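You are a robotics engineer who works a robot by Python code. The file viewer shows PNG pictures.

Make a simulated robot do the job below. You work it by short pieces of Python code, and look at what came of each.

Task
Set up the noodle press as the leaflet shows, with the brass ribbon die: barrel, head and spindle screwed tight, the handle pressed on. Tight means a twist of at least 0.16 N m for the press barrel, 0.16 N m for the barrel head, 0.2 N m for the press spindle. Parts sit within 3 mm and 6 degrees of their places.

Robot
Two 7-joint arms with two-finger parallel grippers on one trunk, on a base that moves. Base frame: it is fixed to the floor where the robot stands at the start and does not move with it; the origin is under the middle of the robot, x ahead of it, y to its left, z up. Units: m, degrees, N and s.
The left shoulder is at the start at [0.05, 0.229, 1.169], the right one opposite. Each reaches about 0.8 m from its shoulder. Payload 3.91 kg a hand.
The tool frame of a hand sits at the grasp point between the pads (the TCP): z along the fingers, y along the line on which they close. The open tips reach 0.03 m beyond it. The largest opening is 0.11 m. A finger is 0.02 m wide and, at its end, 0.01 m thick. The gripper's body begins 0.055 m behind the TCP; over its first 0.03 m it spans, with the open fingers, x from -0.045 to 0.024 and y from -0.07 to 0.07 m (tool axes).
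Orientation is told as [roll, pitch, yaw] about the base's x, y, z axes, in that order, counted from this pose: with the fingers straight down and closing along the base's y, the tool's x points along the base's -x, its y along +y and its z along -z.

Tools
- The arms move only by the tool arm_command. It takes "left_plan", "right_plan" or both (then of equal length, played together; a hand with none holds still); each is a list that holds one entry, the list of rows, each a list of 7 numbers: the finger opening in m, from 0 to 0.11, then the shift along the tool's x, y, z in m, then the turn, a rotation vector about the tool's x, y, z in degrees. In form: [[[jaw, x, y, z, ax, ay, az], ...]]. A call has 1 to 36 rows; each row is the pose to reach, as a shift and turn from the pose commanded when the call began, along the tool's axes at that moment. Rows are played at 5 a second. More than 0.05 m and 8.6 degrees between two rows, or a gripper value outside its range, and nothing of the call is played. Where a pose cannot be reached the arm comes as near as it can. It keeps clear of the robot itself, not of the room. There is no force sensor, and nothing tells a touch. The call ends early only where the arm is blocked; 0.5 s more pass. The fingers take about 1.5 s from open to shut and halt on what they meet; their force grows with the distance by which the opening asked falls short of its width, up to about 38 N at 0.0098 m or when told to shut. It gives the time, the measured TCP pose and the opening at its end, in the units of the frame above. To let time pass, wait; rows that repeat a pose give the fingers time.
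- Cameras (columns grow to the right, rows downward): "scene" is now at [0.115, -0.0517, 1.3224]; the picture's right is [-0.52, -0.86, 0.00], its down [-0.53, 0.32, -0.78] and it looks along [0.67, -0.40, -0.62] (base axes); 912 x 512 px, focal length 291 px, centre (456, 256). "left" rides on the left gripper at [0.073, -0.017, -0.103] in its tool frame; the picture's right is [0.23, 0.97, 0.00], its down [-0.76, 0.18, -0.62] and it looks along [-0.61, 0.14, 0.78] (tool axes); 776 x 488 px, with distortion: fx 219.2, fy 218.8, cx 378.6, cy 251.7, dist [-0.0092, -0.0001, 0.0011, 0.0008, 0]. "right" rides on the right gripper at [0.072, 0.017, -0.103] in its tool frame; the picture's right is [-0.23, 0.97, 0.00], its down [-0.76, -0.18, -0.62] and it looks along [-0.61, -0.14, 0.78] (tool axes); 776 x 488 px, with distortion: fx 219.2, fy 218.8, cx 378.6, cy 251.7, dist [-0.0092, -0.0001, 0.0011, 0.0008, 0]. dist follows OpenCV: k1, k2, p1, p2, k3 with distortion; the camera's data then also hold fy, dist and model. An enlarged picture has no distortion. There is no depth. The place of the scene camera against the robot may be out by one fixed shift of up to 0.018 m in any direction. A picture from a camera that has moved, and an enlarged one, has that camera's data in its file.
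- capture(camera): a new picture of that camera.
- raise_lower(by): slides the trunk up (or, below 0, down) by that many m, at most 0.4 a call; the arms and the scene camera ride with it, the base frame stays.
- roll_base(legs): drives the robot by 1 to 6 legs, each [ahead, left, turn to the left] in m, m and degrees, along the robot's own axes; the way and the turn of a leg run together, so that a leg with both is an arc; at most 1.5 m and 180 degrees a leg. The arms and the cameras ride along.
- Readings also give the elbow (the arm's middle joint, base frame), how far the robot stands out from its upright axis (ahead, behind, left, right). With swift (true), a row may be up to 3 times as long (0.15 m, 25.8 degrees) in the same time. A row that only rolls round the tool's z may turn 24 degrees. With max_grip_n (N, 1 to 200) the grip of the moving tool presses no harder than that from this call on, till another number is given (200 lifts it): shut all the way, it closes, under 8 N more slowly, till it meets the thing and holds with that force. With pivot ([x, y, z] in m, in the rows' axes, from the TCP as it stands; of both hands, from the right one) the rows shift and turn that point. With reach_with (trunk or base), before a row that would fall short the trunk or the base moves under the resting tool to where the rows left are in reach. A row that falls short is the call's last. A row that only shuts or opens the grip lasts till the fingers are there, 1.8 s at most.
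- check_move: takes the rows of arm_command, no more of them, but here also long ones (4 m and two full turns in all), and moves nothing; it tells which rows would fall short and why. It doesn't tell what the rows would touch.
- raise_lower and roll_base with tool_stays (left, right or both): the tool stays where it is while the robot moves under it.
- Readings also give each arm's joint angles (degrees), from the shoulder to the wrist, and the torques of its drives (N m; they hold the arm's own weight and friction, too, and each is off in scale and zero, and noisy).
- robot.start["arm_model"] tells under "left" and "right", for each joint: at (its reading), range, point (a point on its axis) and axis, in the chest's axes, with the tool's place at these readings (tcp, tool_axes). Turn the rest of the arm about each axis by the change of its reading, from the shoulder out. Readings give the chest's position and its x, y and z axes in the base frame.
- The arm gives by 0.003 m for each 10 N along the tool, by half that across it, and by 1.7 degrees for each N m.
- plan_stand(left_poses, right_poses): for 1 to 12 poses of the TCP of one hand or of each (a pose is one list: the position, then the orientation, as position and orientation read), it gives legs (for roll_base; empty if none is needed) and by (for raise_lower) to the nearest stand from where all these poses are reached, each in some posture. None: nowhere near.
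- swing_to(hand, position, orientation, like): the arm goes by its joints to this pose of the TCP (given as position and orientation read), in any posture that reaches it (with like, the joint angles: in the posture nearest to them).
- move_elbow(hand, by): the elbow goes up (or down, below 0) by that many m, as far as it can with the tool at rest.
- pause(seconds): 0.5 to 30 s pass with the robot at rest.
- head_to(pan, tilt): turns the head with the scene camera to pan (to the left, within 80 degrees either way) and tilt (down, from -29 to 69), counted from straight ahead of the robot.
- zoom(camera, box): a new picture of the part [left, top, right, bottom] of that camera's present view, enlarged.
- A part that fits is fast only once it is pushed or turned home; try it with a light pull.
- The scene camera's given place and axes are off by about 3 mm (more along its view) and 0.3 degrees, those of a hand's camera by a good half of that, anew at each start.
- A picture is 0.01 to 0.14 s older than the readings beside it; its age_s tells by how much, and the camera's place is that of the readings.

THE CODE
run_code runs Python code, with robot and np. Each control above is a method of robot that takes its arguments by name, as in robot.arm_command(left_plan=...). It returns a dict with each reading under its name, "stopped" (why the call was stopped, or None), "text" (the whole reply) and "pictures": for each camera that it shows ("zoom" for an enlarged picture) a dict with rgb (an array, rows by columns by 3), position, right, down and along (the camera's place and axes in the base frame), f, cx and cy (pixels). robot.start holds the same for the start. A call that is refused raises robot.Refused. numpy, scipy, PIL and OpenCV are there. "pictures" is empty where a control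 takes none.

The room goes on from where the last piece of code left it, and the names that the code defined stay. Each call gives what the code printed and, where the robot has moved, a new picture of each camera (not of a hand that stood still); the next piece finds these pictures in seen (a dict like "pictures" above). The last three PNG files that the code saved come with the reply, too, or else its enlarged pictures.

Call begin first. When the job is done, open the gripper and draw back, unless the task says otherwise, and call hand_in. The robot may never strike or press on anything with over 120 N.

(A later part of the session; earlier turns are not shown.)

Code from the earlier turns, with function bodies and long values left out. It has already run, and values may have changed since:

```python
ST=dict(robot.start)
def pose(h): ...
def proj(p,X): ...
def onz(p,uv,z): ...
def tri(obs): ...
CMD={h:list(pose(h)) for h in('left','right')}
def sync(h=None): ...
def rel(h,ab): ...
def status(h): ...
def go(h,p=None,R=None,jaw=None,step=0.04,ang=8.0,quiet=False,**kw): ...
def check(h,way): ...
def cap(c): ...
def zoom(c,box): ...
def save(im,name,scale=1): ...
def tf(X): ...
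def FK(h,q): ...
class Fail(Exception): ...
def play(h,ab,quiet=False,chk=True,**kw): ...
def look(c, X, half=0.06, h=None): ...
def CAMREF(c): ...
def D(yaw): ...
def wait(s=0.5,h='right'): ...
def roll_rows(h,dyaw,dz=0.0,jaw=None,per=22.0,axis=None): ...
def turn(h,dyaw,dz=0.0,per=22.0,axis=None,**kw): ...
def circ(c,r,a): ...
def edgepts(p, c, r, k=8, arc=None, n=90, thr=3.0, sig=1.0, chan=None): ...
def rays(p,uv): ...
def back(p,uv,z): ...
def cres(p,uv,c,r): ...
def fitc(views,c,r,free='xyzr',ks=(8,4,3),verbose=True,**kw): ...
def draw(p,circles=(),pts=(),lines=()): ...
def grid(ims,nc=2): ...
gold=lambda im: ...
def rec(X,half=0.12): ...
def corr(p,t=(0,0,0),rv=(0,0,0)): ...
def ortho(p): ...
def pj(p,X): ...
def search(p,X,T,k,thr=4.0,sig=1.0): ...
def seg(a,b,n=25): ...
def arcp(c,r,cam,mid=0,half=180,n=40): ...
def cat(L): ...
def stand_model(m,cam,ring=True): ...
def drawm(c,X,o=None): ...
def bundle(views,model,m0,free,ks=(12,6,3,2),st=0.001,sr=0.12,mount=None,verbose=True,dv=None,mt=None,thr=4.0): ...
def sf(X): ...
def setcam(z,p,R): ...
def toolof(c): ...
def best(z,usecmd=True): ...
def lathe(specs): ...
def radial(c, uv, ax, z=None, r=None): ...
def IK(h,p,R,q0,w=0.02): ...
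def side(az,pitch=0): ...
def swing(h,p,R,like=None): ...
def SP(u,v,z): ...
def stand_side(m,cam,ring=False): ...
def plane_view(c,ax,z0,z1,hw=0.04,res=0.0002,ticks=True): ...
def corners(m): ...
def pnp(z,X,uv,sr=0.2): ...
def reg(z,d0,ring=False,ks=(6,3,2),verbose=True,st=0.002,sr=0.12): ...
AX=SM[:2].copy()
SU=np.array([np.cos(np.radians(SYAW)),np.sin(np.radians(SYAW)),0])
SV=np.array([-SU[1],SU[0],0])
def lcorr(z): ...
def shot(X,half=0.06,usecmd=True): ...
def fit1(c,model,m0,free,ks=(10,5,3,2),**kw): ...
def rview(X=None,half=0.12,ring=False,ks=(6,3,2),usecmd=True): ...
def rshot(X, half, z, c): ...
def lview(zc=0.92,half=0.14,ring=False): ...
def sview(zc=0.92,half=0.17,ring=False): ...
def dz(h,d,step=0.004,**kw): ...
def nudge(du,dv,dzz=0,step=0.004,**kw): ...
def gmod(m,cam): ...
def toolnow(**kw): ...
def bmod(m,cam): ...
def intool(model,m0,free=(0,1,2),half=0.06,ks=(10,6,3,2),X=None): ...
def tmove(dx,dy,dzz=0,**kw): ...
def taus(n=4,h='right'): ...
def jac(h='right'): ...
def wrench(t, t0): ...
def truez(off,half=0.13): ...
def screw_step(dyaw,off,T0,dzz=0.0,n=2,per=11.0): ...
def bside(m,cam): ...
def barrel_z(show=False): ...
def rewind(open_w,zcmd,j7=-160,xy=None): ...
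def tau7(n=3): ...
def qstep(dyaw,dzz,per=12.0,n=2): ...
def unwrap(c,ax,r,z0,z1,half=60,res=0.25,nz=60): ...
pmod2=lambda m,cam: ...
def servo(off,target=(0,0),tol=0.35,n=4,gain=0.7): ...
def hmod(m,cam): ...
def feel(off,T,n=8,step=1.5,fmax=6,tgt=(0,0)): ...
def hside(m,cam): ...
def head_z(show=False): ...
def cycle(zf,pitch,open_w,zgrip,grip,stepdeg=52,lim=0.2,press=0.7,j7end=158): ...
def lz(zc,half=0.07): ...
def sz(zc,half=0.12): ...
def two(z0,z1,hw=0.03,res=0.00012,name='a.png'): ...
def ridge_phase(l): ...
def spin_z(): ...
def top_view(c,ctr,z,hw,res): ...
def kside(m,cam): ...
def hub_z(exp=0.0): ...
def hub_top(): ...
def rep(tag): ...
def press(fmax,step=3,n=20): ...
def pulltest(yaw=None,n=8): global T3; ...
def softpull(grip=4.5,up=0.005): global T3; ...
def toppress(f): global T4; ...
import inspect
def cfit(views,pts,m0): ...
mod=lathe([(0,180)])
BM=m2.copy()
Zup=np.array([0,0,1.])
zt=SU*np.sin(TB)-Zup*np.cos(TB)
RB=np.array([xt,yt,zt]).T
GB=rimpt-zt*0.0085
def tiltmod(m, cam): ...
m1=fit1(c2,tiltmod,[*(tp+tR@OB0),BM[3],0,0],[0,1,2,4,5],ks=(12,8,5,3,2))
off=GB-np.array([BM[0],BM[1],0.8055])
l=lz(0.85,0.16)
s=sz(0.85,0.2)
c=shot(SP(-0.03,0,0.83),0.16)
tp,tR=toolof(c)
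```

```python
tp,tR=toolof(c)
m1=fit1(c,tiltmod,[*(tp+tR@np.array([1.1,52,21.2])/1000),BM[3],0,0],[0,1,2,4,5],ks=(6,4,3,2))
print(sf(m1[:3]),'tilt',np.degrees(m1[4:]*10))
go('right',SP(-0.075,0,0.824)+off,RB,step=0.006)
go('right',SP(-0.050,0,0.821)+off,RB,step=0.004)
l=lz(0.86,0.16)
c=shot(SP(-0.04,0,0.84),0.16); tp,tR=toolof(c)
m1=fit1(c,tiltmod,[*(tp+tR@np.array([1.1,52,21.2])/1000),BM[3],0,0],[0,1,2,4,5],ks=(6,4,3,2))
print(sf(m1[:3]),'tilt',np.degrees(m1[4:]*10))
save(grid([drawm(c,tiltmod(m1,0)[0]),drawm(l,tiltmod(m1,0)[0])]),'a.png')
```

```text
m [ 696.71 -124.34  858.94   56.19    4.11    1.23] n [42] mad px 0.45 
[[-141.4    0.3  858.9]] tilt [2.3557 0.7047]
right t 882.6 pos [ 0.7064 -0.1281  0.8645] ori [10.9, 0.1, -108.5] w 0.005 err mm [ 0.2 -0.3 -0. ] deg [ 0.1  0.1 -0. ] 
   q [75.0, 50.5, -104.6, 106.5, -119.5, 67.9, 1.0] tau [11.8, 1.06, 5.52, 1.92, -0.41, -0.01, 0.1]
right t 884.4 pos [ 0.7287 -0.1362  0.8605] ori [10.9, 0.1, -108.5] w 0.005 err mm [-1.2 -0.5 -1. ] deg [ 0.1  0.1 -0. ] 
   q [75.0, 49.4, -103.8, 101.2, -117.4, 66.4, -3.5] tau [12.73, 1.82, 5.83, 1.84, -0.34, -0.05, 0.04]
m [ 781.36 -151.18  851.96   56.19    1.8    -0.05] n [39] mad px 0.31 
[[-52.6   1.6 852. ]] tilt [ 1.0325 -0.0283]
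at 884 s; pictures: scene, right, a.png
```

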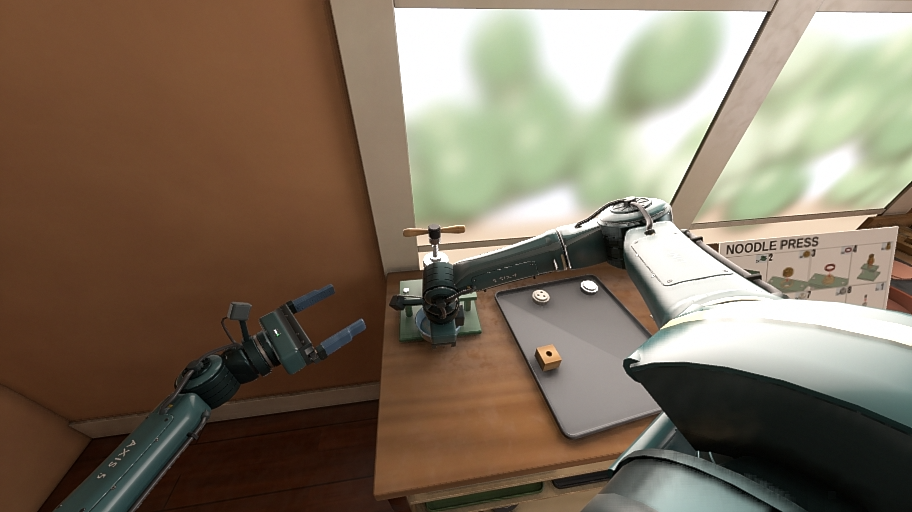

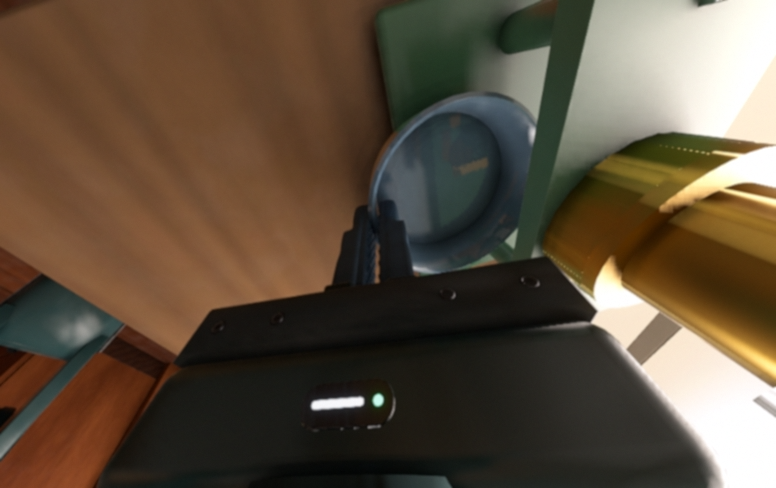

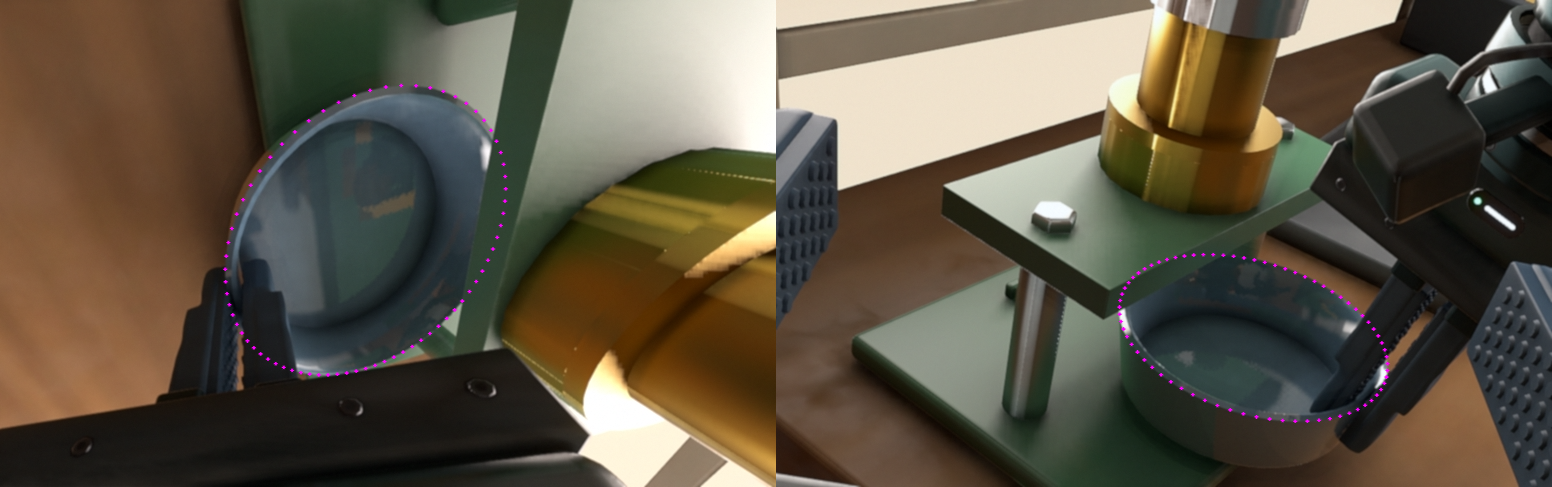

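```python
nudge(2,-0.8,-3,step=0.002)
t0=taus(2)
for i in range(3):
    nudge(0,0,-1.2,quiet=True); t=taus(2); print(sf(pose('right')[0]),np.round(wrench(t,t0),2),ST['right_orientation'])
l=lz(0.86,0.16)
c=shot(SP(-0.04,0,0.84),0.16); tp,tR=toolof(c)
m1=fit1(c,tiltmod,[*(tp+tR@np.array([1.1,52,21.2])/1000),BM[3],0,0],[0,1,2,4,5],ks=(6,4,3,2))
print(sf(m1[:3]),'tilt',np.degrees(m1[4:]*10))
save(grid([drawm(c,tiltmod(m1,0)[0]),drawm(l,tiltmod(m1,0)[0])]),'a.png')
```

```text
right t 885.1 pos [ 0.7297 -0.1375  0.8588] ori [10.9, 0.1, -108.5] w 0.005 err mm [-1.8 -0.4  0.3] deg [ 0.1  0.1 -0. ] 
   q [74.8, 49.3, -103.8, 100.5, -117.4, 66.0, -3.8] tau [12.22, 0.91, 5.53, 1.56, -0.34, -0.1, 0.03]
[[-105.7   -0.6  857.6]] [ 0.14  0.42 -0.1  -0.1   0.03 -0.01] [10.9, 0.1, -108.5]
[[-105.7   -0.8  856.9]] [-0.    0.12 -0.01 -0.04  0.03  0.01] [10.9, 0.1, -108.5]
[[-105.1   -1.8  856.2]] [-1.25 -0.95 -0.58  0.22  0.02  0.08] [11.3, 0.2, -108.5]
m [ 783.42 -152.74  846.23   56.19    1.27   -0.02] n [38] mad px 0.33 
[[-50.1   0.8 846.2]] tilt [ 0.725  -0.0107]
at 891 s; pictures: scene, right, a.png
```

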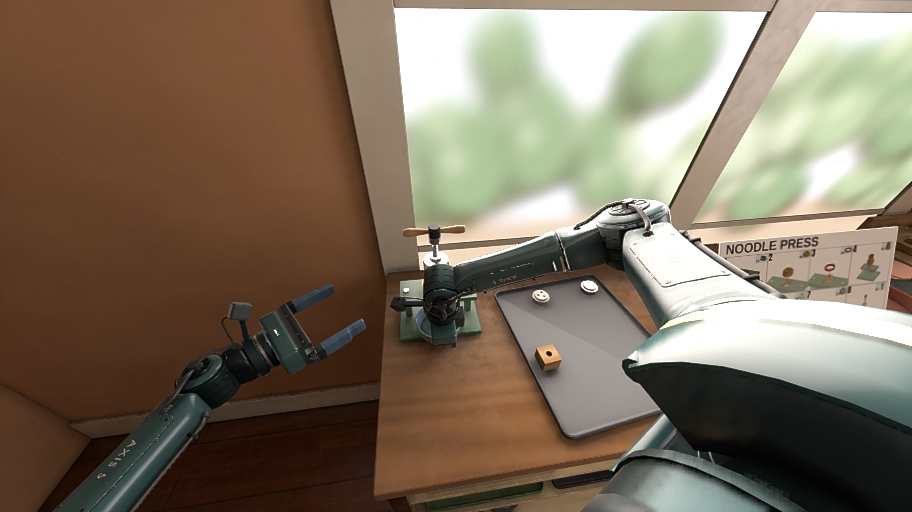

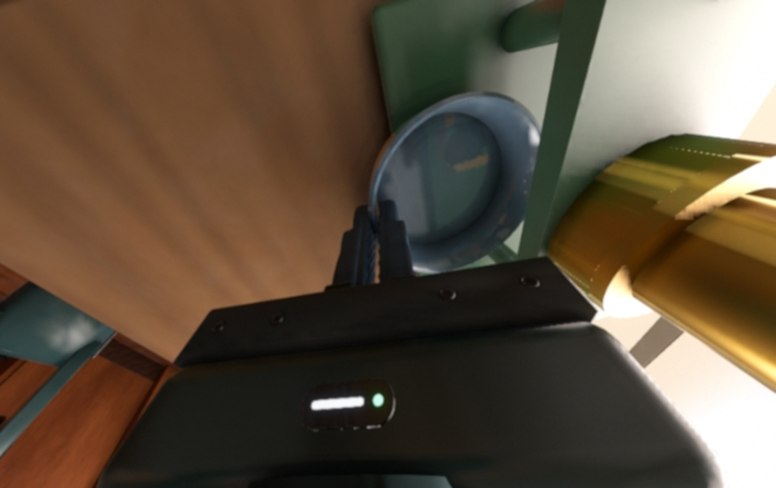

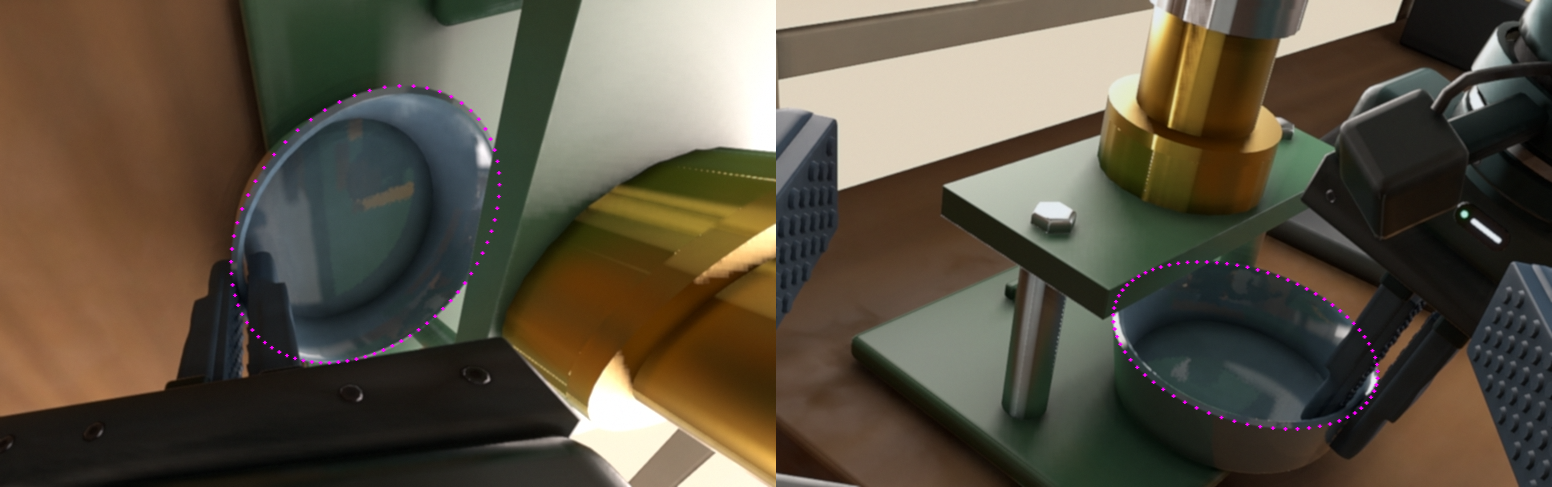

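```python
go('right',jaw=0.020); wait(0.8)
go('right',CMD['right'][0]-zt*0.035,step=0.005)
go('right',CMD['right'][0]-SU*0.07+Zup*0.015,step=0.015)
l=lz(0.86,0.16)
c=shot(SP(-0.04,0,0.84),0.14)
m1=bundle([c,l],tiltmod,[*SP(-0.05,0.0008,0.8462),BM[3],0,0],[0,1,2,4,5],ks=(6,4,3,2))[0]
print(sf(m1[:3]),'tilt',np.degrees(m1[4:]*10))
save(grid([drawm(c,tiltmod(m1,0)[0]),drawm(l,tiltmod(m1,0)[0])]),'a.png')
```

```text
right t 891.2 pos [ 0.7307 -0.1381  0.8562] ori [10.8, 0.3, -108.6] w 0.0199 err mm [-0.8 -1.   1.3] deg [ 0.3  0.1 -0.1] 
   q [74.4, 49.2, -103.8, 99.9, -117.3, 65.5, -4.2] tau [12.07, 0.93, 5.04, 1.24, -0.08, 0.02, -0.01]
right t 892.0 pos [ 0.7308 -0.1379  0.8563] ori [10.8, 0.2, -108.6] w 0.0199 err mm [-0.7 -0.8  1.4] deg [ 0.3  0.1 -0.1] 
   q [74.4, 49.1, -103.8, 99.9, -117.3, 65.5, -4.2] tau [11.86, 1.26, 5.05, 1.66, -0.19, -0.05, 0.08]
right t 893.8 pos [ 0.7237 -0.1355  0.8897] ori [10.8, 0.3, -108.6] w 0.0199 err mm [-1.5 -0.5  0.4] deg [ 0.3  0.1 -0.1] 
   q [77.4, 51.5, -102.2, 105.0, -115.4, 69.7, -3.6] tau [12.07, 1.25, 5.31, 1.5, -0.1, 0.07, 0.06]
right t 895.2 pos [ 0.6568 -0.1123  0.9047] ori [10.9, 0.3, -108.7] w 0.0199 err mm [-2.   0.5  0.4] deg [ 0.3 -0.  -0.2] 
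   q [77.7, 53.4, -103.8, 120.0, -120.0, 74.9, 9.2] tau [9.9, 0.55, 4.75, 1.61, -0.09, 0.07, 0.01]
m [ 784.08 -152.67  846.19   56.19    0.26    0.11] n [60, 57] mad px 0.17 
[[-49.5   1.1 846.2]] tilt [0.1481 0.0622]
at 895 s; pictures: scene, right, a.png
```

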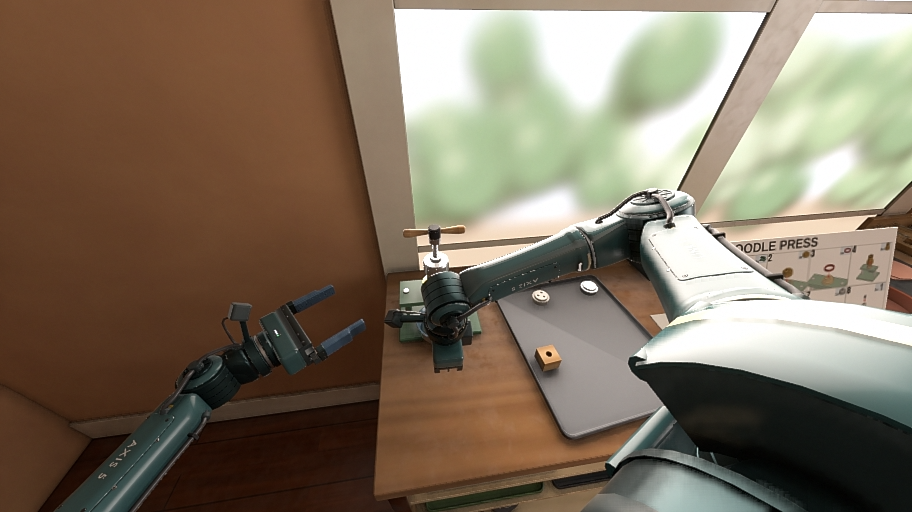

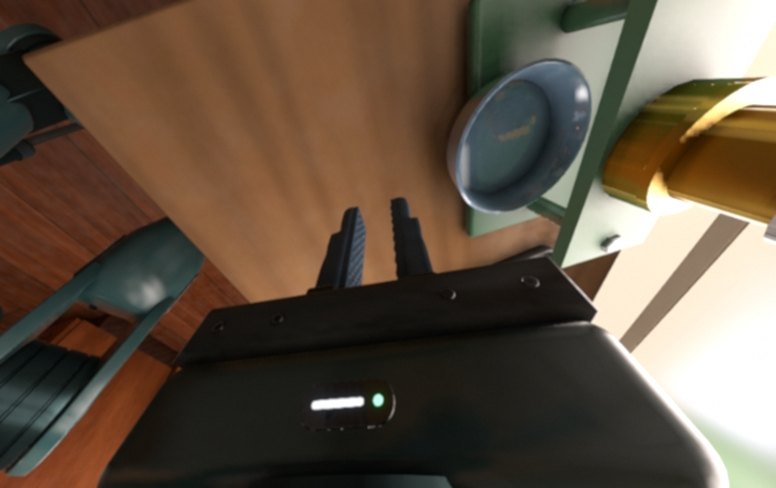

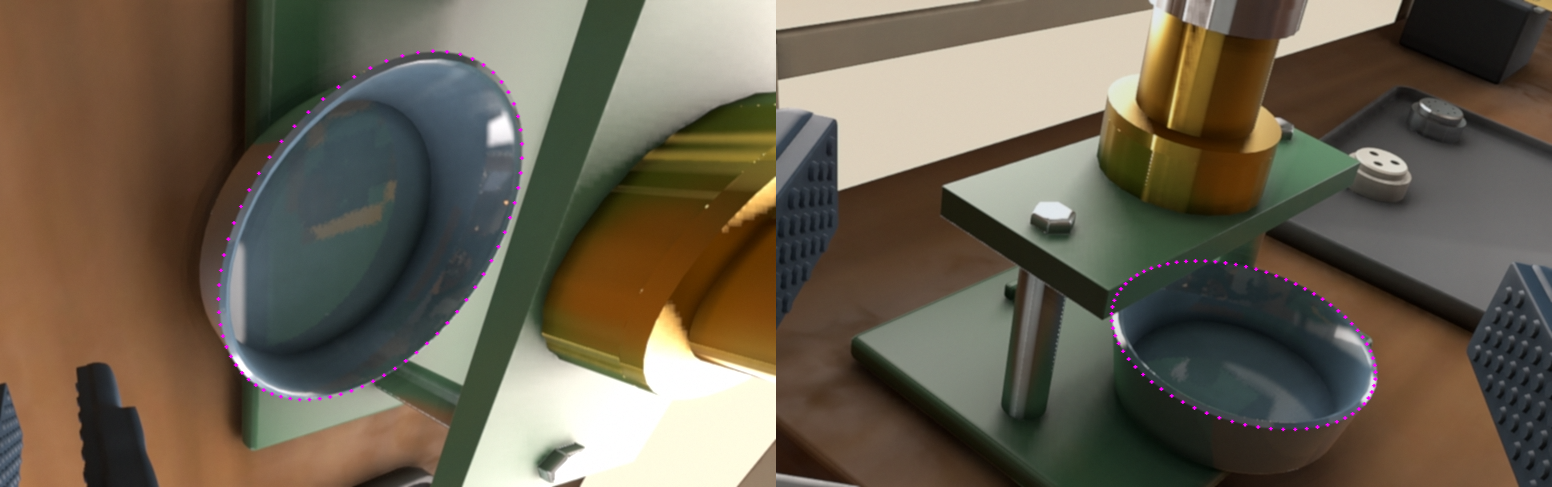

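```python
tP=np.radians(30)
zp=SU*np.sin(tP)-Zup*np.cos(tP); yp=SV.copy(); xp=np.cross(yp,zp)
RP=np.array([xp,yp,zp]).T
print(np.round(RP,3))
go('right',SP(-0.175,0,0.91),jaw=0.054,step=0.015)
check('right',[(SP(-0.175,0,0.91),RP,0.054),(SP(-0.14,0,0.85),RP,0.054),(SP(-0.07,0,0.85),RP,0.054)])
```

```text
[[-0.821  0.317  0.474]
 [ 0.274  0.949 -0.158]
 [-0.5    0.    -0.866]]
right t 896.0 pos [ 0.6632 -0.1143  0.9108] ori [10.9, 0.3, -108.7] w 0.054 err mm [-1.5 -0.4  0.8] deg [ 0.3 -0.  -0.2] 
   q [78.5, 53.5, -103.1, 119.2, -118.7, 75.1, 7.8] tau [10.72, 1.29, 4.56, 1.99, -0.22, 0.0, 0.07]
every row is in reach
at 896 s; pictures: scene, right
```

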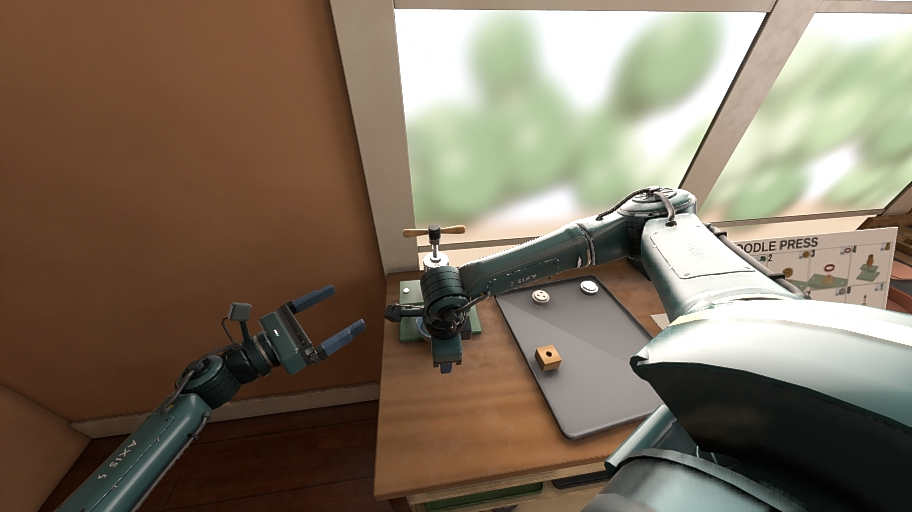

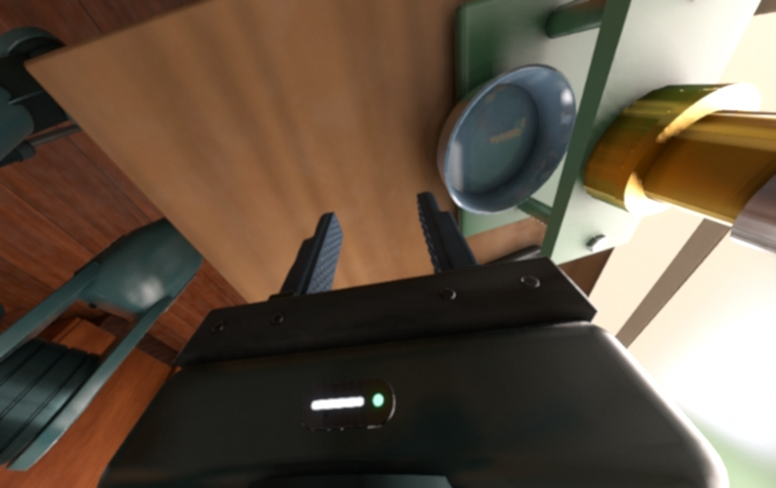

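```python
go('right',SP(-0.175,0,0.91),RP,step=0.02,ang=7)
go('right',SP(-0.14,0,0.851),RP,step=0.008)
def bowlfit(u0,v0=0.0,rightcam=True,show=True):
    l=lz(0.85,0.14); V=[l]
    if rightcam:
        c=shot(SP(u0/1000-0.02,0,0.84),0.12); V.append(c)
    m=bundle(V,mod,[*SP(u0/1000,v0/1000,0.8462),BM[3]],[0,1],ks=(6,4,3,2),st=0.0004,sr=0.05)[0]
    print('bowl',sf(m[:3]))
    if show: save(grid([draw(v,[m]) for v in V]),'a.png')
    return sf(m[:3])[0],V
b,V=bowlfit(-49.5,1.1)
print(sf(toolof(V[1])[0]))
```

```text
right t 899.3 pos [ 0.6631 -0.1142  0.9106] ori [0.0, -30.0, -18.5] w 0.054 err mm [-1.6 -0.3  0.6] deg [-0.  0. -0.] 
   q [89.7, 46.1, -124.5, 126.6, -141.1, 76.8, -58.0] tau [10.18, -0.53, 4.41, 1.5, -0.34, 0.3, -0.02]
right t 901.4 pos [ 0.6975 -0.1241  0.852 ] ori [0.0, -29.9, -18.6] w 0.054 err mm [-0.4  0.9  1. ] deg [ 0.   0.1 -0.1] 
   q [83.0, 43.5, -125.8, 113.8, -145.7, 68.1, -59.6] tau [11.0, 0.49, 3.79, 2.16, -0.45, 0.23, 0.05]
m [ 784.1  -152.61  846.2    56.19] n [26, 14] mad px 0.21 
bowl [[-49.5   1.1 846.2]]
[[-140.     0.2  851.4]]
at 901 s; pictures: scene, right, a.png
```

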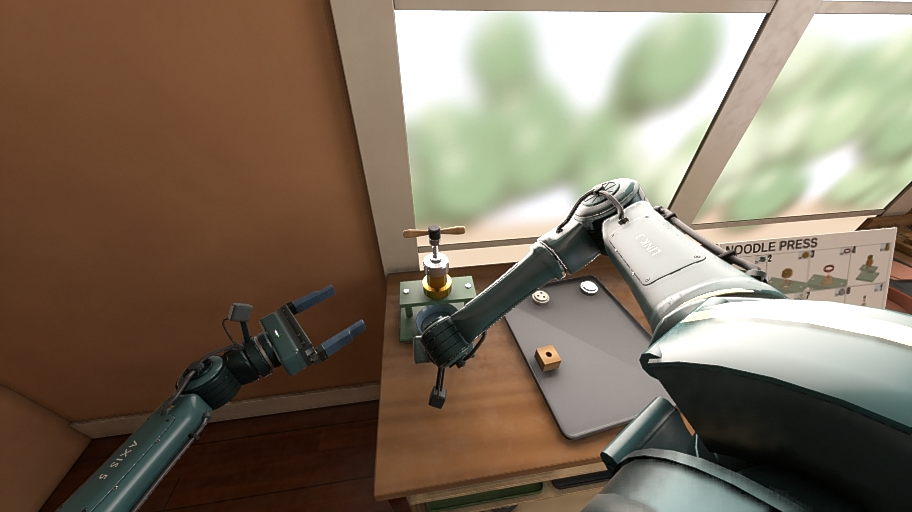

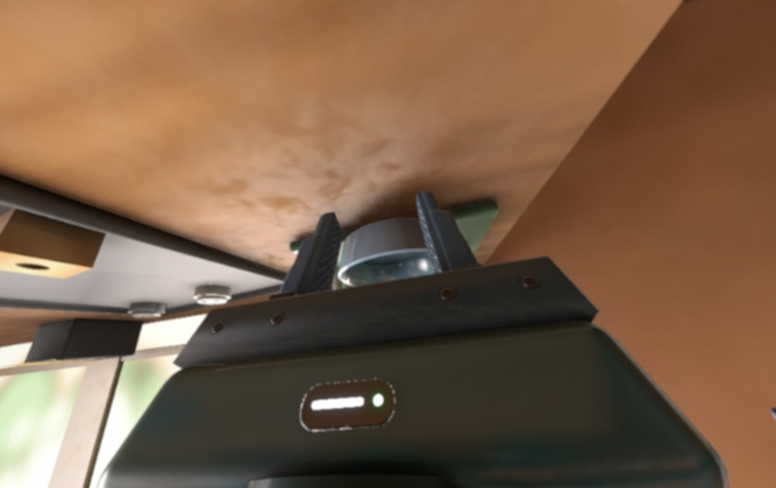

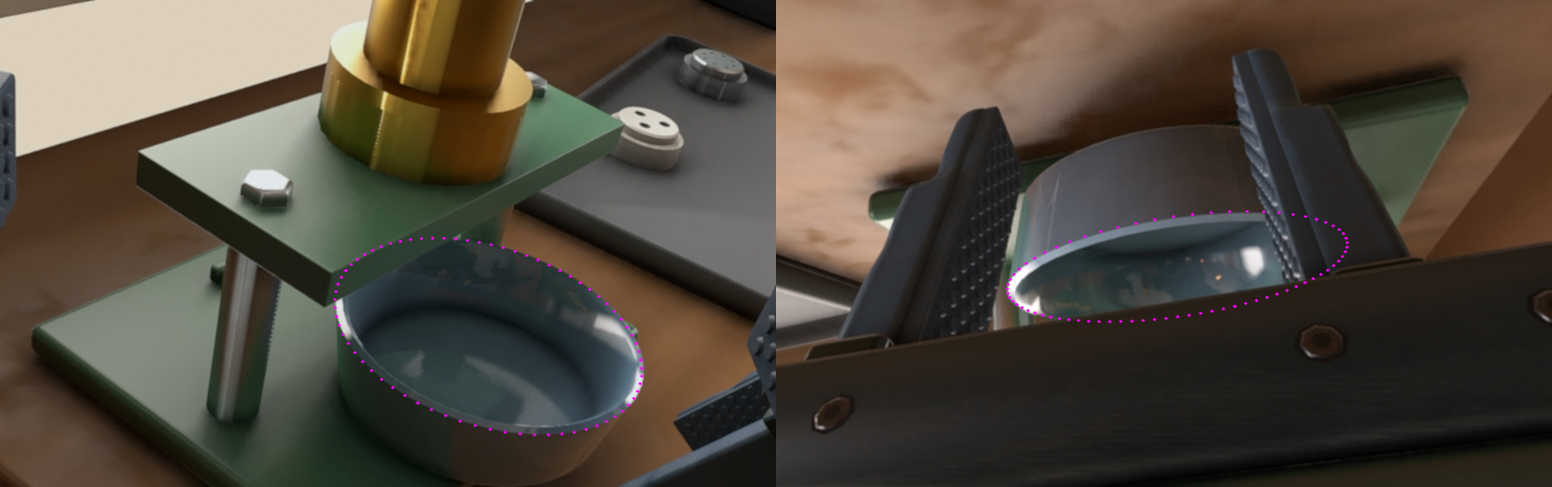

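```python
go('right',SP(-0.122,0,0.851),RP,step=0.004)
go('right',SP(-0.095,0,0.851),RP,step=0.002)
b,V=bowlfit(-26,0.5)
print(sf(toolof(V[1])[0]))
```

```text
right t 902.7 pos [ 0.7134 -0.1303  0.8513] ori [0.0, -29.9, -18.6] w 0.054 err mm [-1.6  0.4  0.3] deg [ 0.   0.1 -0.1] 
   q [83.5, 43.7, -125.5, 110.9, -144.2, 65.7, -62.2] tau [11.8, -0.08, 4.25, 1.46, -0.35, 0.2, 0.04]
right t 906.0 pos [ 0.7393 -0.139   0.8496] ori [0.0, -29.9, -18.6] w 0.0541 err mm [-1.3  0.3 -1.4] deg [ 0.   0.1 -0.1] 
   q [85.5, 43.3, -126.4, 106.3, -141.2, 61.5, -65.6] tau [12.61, 0.9, 4.45, 1.0, -0.41, 0.17, 0.01]
m [ 804.36 -160.89  846.2    56.19] n [18, 14] mad px 0.15 
bowl [[-27.7  -0.3 846.2]]
[[-95.1  -0.7 850.7]]
at 906 s; pictures: scene, right, a.png
```

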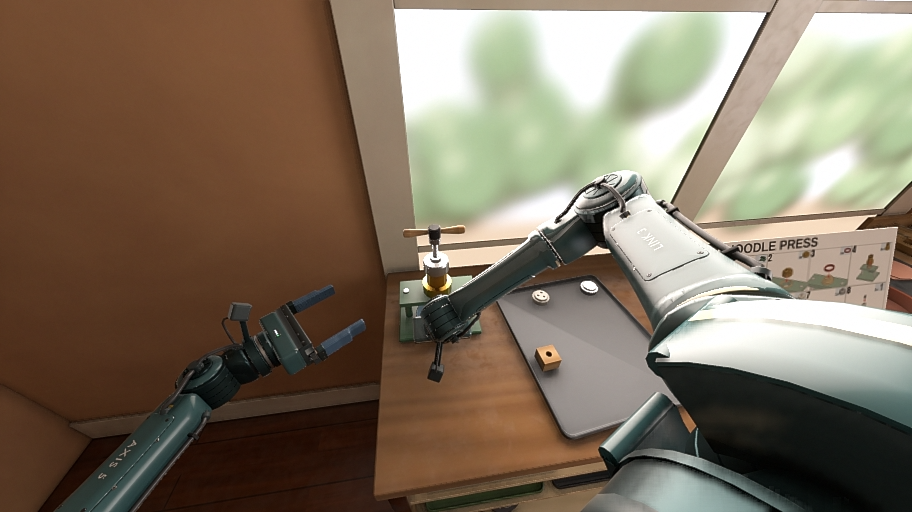

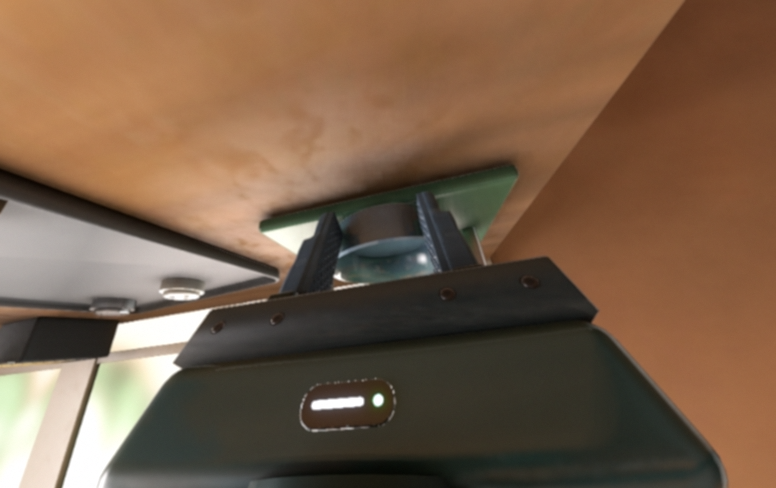

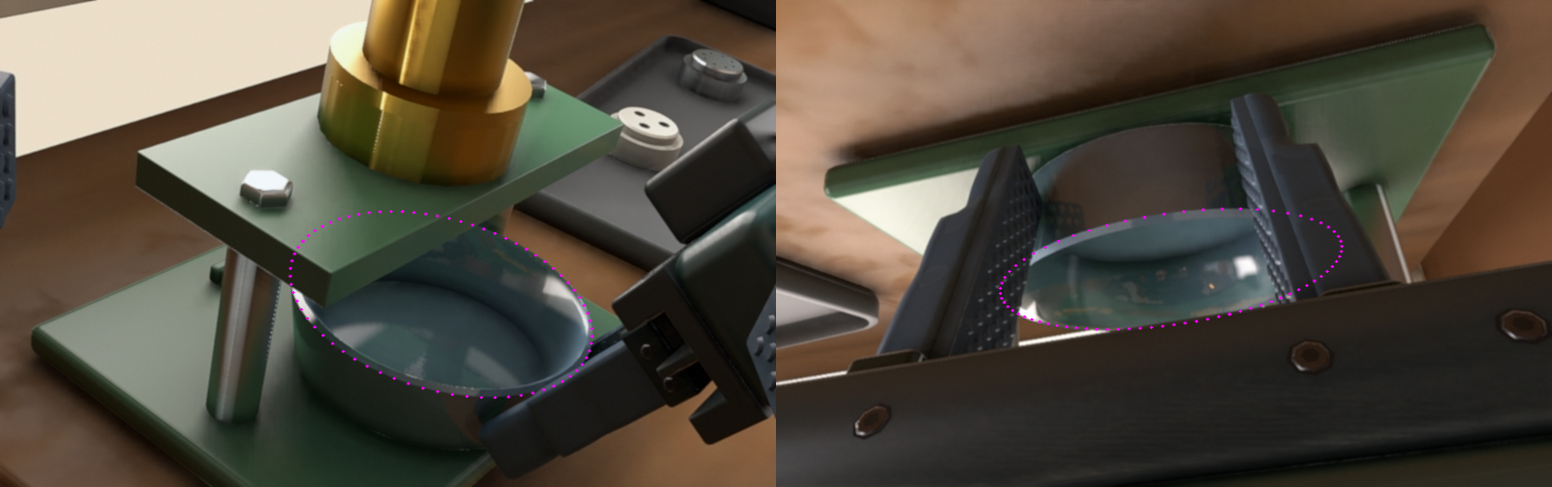

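```python
go('right',SP(-0.0715,0.0003,0.8515),RP,step=0.0015)
b,V=bowlfit(-4.3,0)
print(sf(toolof(V[1])[0]))
```

```text
right t 909.4 pos [ 0.762  -0.1464  0.8517] ori [0.0, -29.9, -18.6] w 0.0541 err mm [-1.   0.   0.2] deg [ 0.   0.1 -0.1] 
   q [86.0, 43.0, -126.0, 102.0, -138.9, 58.7, -69.2] tau [12.61, 0.49, 4.53, 0.66, -0.4, 0.16, 0.04]
m [ 826.83 -168.5   846.2    56.19] n [13, 12] mad px 0.39 
bowl [[ -4.   -0.4 846.2]]
[[-71.9   0.  851.9]]
at 909 s; pictures: scene, right, a.png
```

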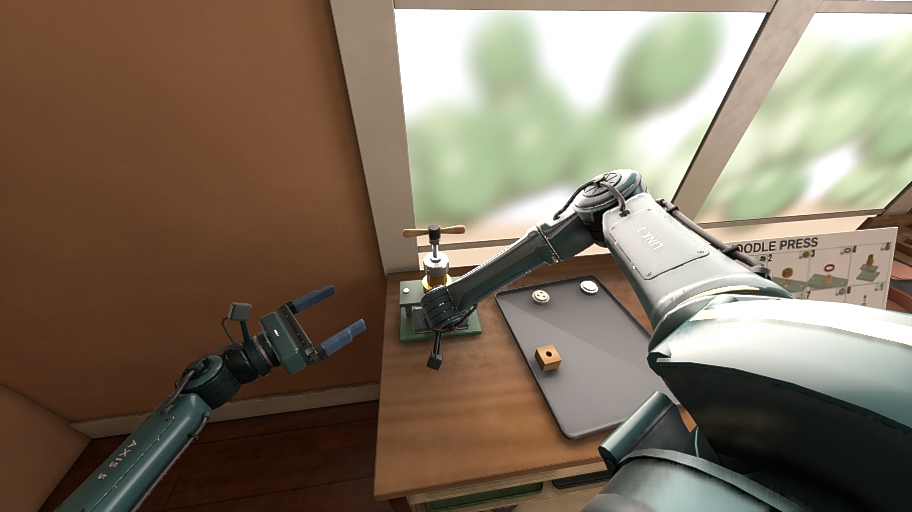

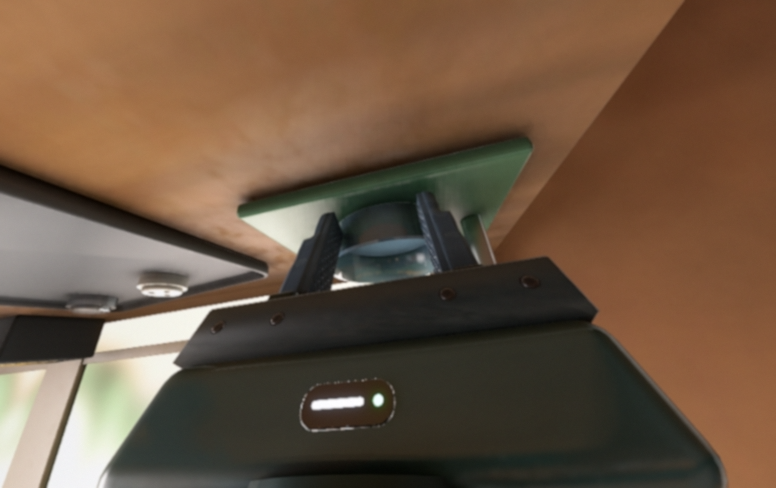

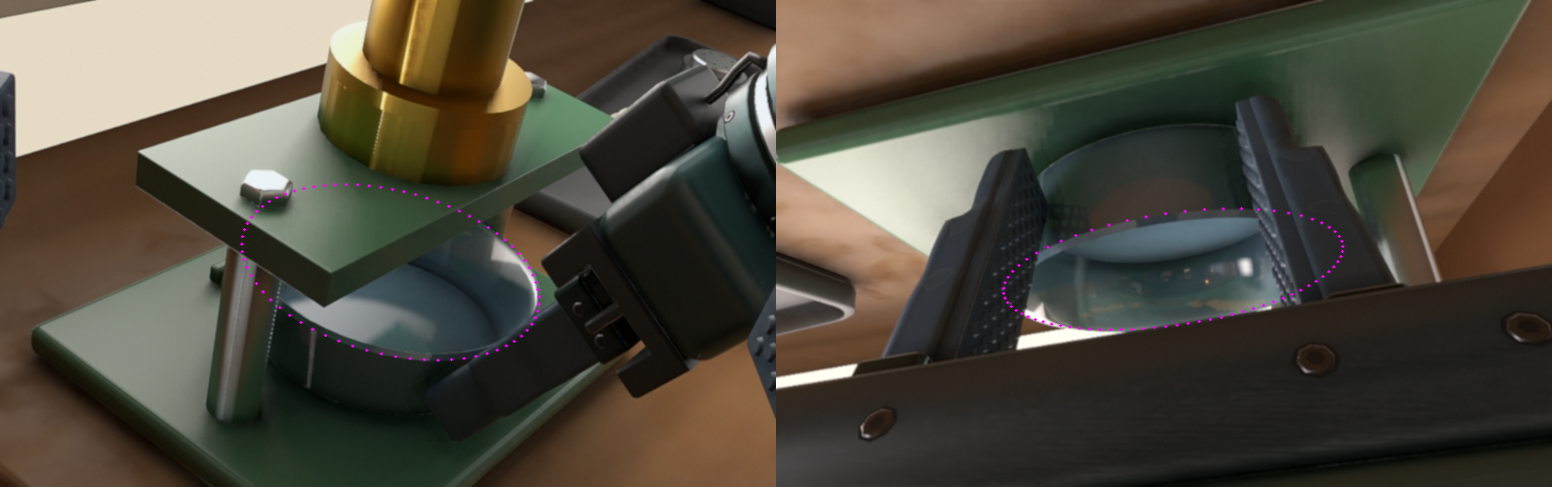

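```python
t0=taus(2)
nudge(4.2,0.2,0,step=0.001)
print(np.round(wrench(taus(2),t0),2))
b,V=bowlfit(0,-0.3,show=False)
print(sf(toolof(V[1])[0]))
nudge(-12,0,0.5,step=0.003)
go('right',SP(-0.16,0,0.875),RP,step=0.012)
go('right',SP(-0.20,-0.10,0.93),RP,step=0.025)
l=lz(0.85,0.14); s=sz(0.85,0.17)
m=bundle([l,s],mod,[*SP(0,0,0.8462),BM[3]],[0,1],ks=(5,3,2),st=0.0003,sr=0.03)[0]
print(sf(m[:3]))
save(grid([draw(l,[m]),draw(s,[m])]),'a.png')
```

```text
right t 911.5 pos [ 0.7657 -0.149   0.8522] ori [0.0, -29.9, -18.6] w 0.0541 err mm [-1.4 -1.4  0.7] deg [ 0.   0.1 -0.1] 
   q [86.0, 42.9, -125.9, 101.2, -138.3, 58.2, -69.9] tau [12.24, -0.35, 4.8, 0.56, -0.4, 0.15, 0.02]
[ 0.61  1.68 -0.84 -0.23  0.07 -0.12]
m [ 831.2  -170.36  846.2    56.19] n [11, 11] mad px 0.44 
bowl [[  0.8  -0.8 846.2]]
[[-68.1  -0.3 852. ]]
right t 913.8 pos [ 0.7551 -0.1432  0.8521] ori [0.0, -29.9, -18.6] w 0.054 err mm [-0.6  0.6  0.1] deg [ 0.   0.1 -0.1] 
   q [85.7, 43.1, -125.9, 103.5, -139.6, 59.8, -68.1] tau [11.95, 0.64, 4.45, 1.04, -0.44, 0.25, 0.06]
right t 915.6 pos [ 0.6788 -0.1185  0.8762] ori [0.0, -29.9, -18.6] w 0.054 err mm [-0.2  0.2  1.2] deg [ 0.   0.1 -0.1] 
   q [85.7, 44.8, -125.5, 120.6, -144.5, 72.8, -58.2] tau [10.9, 0.91, 4.24, 1.51, -0.37, 0.21, 0.03]
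right t 917.1 pos [ 0.6081 -0.2005  0.9308] ori [0.1, -29.9, -18.5] w 0.054 err mm [-1.3  0.4  0.8] deg [0.1 0.1 0. ] 
   q [91.4, 71.9, -127.8, 141.7, -150.2, 76.4, -69.2] tau [6.04, -0.23, 3.47, 2.28, -0.41, 0.31, 0.14]
m [ 830.73 -169.84  846.2    56.19] n [13, 20] mad px 0.12 
[[  0.1  -0.5 846.2]]
at 917 s; pictures: scene, right, a.png
```

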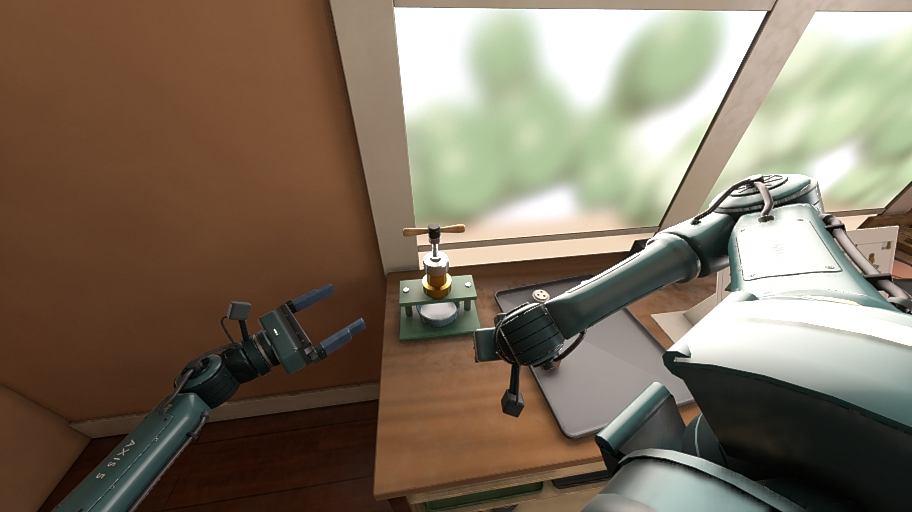

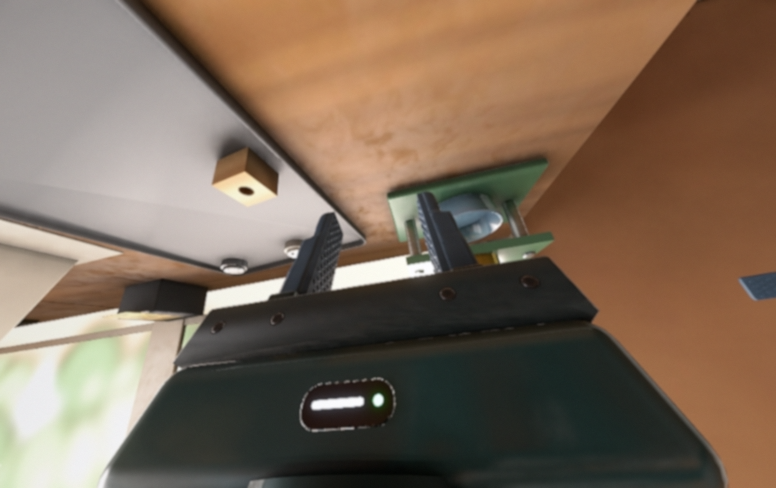

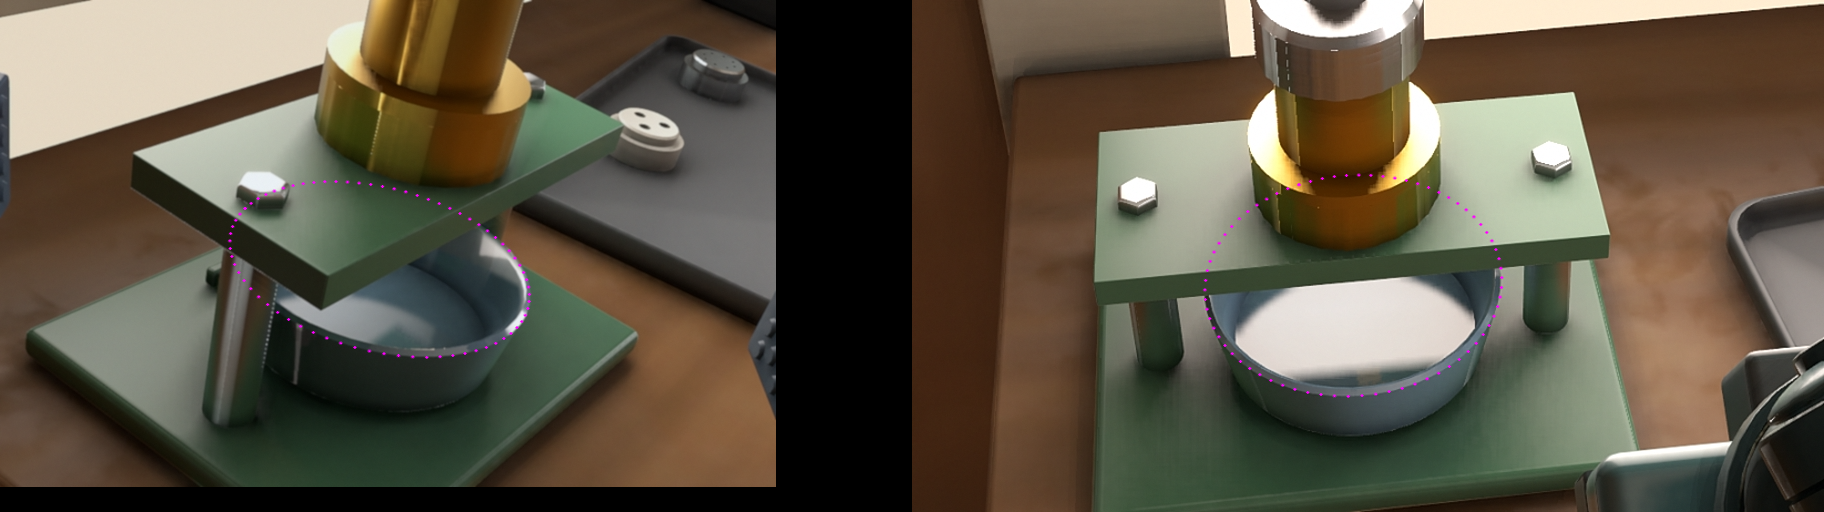

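```python
go('right',SP(-0.20,0.0,0.93),RP,step=0.025,quiet=True)
print('table back-left corner',sf(onz(s,np.array([1017-912,77.]),0.80)), sf(onz(s,np.array([1500-912,35.]),0.80)))
for q in [(1350-912,435),(1290-912,425),(1420-912,418)]:
    X=onz(s,np.array(q,float),0.8145); print('foot',sf(X), np.hypot(*(X[:2]-m[:2]))*1000)
c=cap('scene'); save(c,'a.png',2)
```

```text
table back-left corner [[187.2 142.3 800. ]] [[189.1 -83.5 800. ]]
foot [[-48.    5.7 814.5]] 48.56391738860126
foot [[-40.6  27.5 814.5]] 49.44807360342507
foot [[-43.5 -20.8 814.5]] 48.11453580134441
at 918 s; pictures: scene, right, a.png
```

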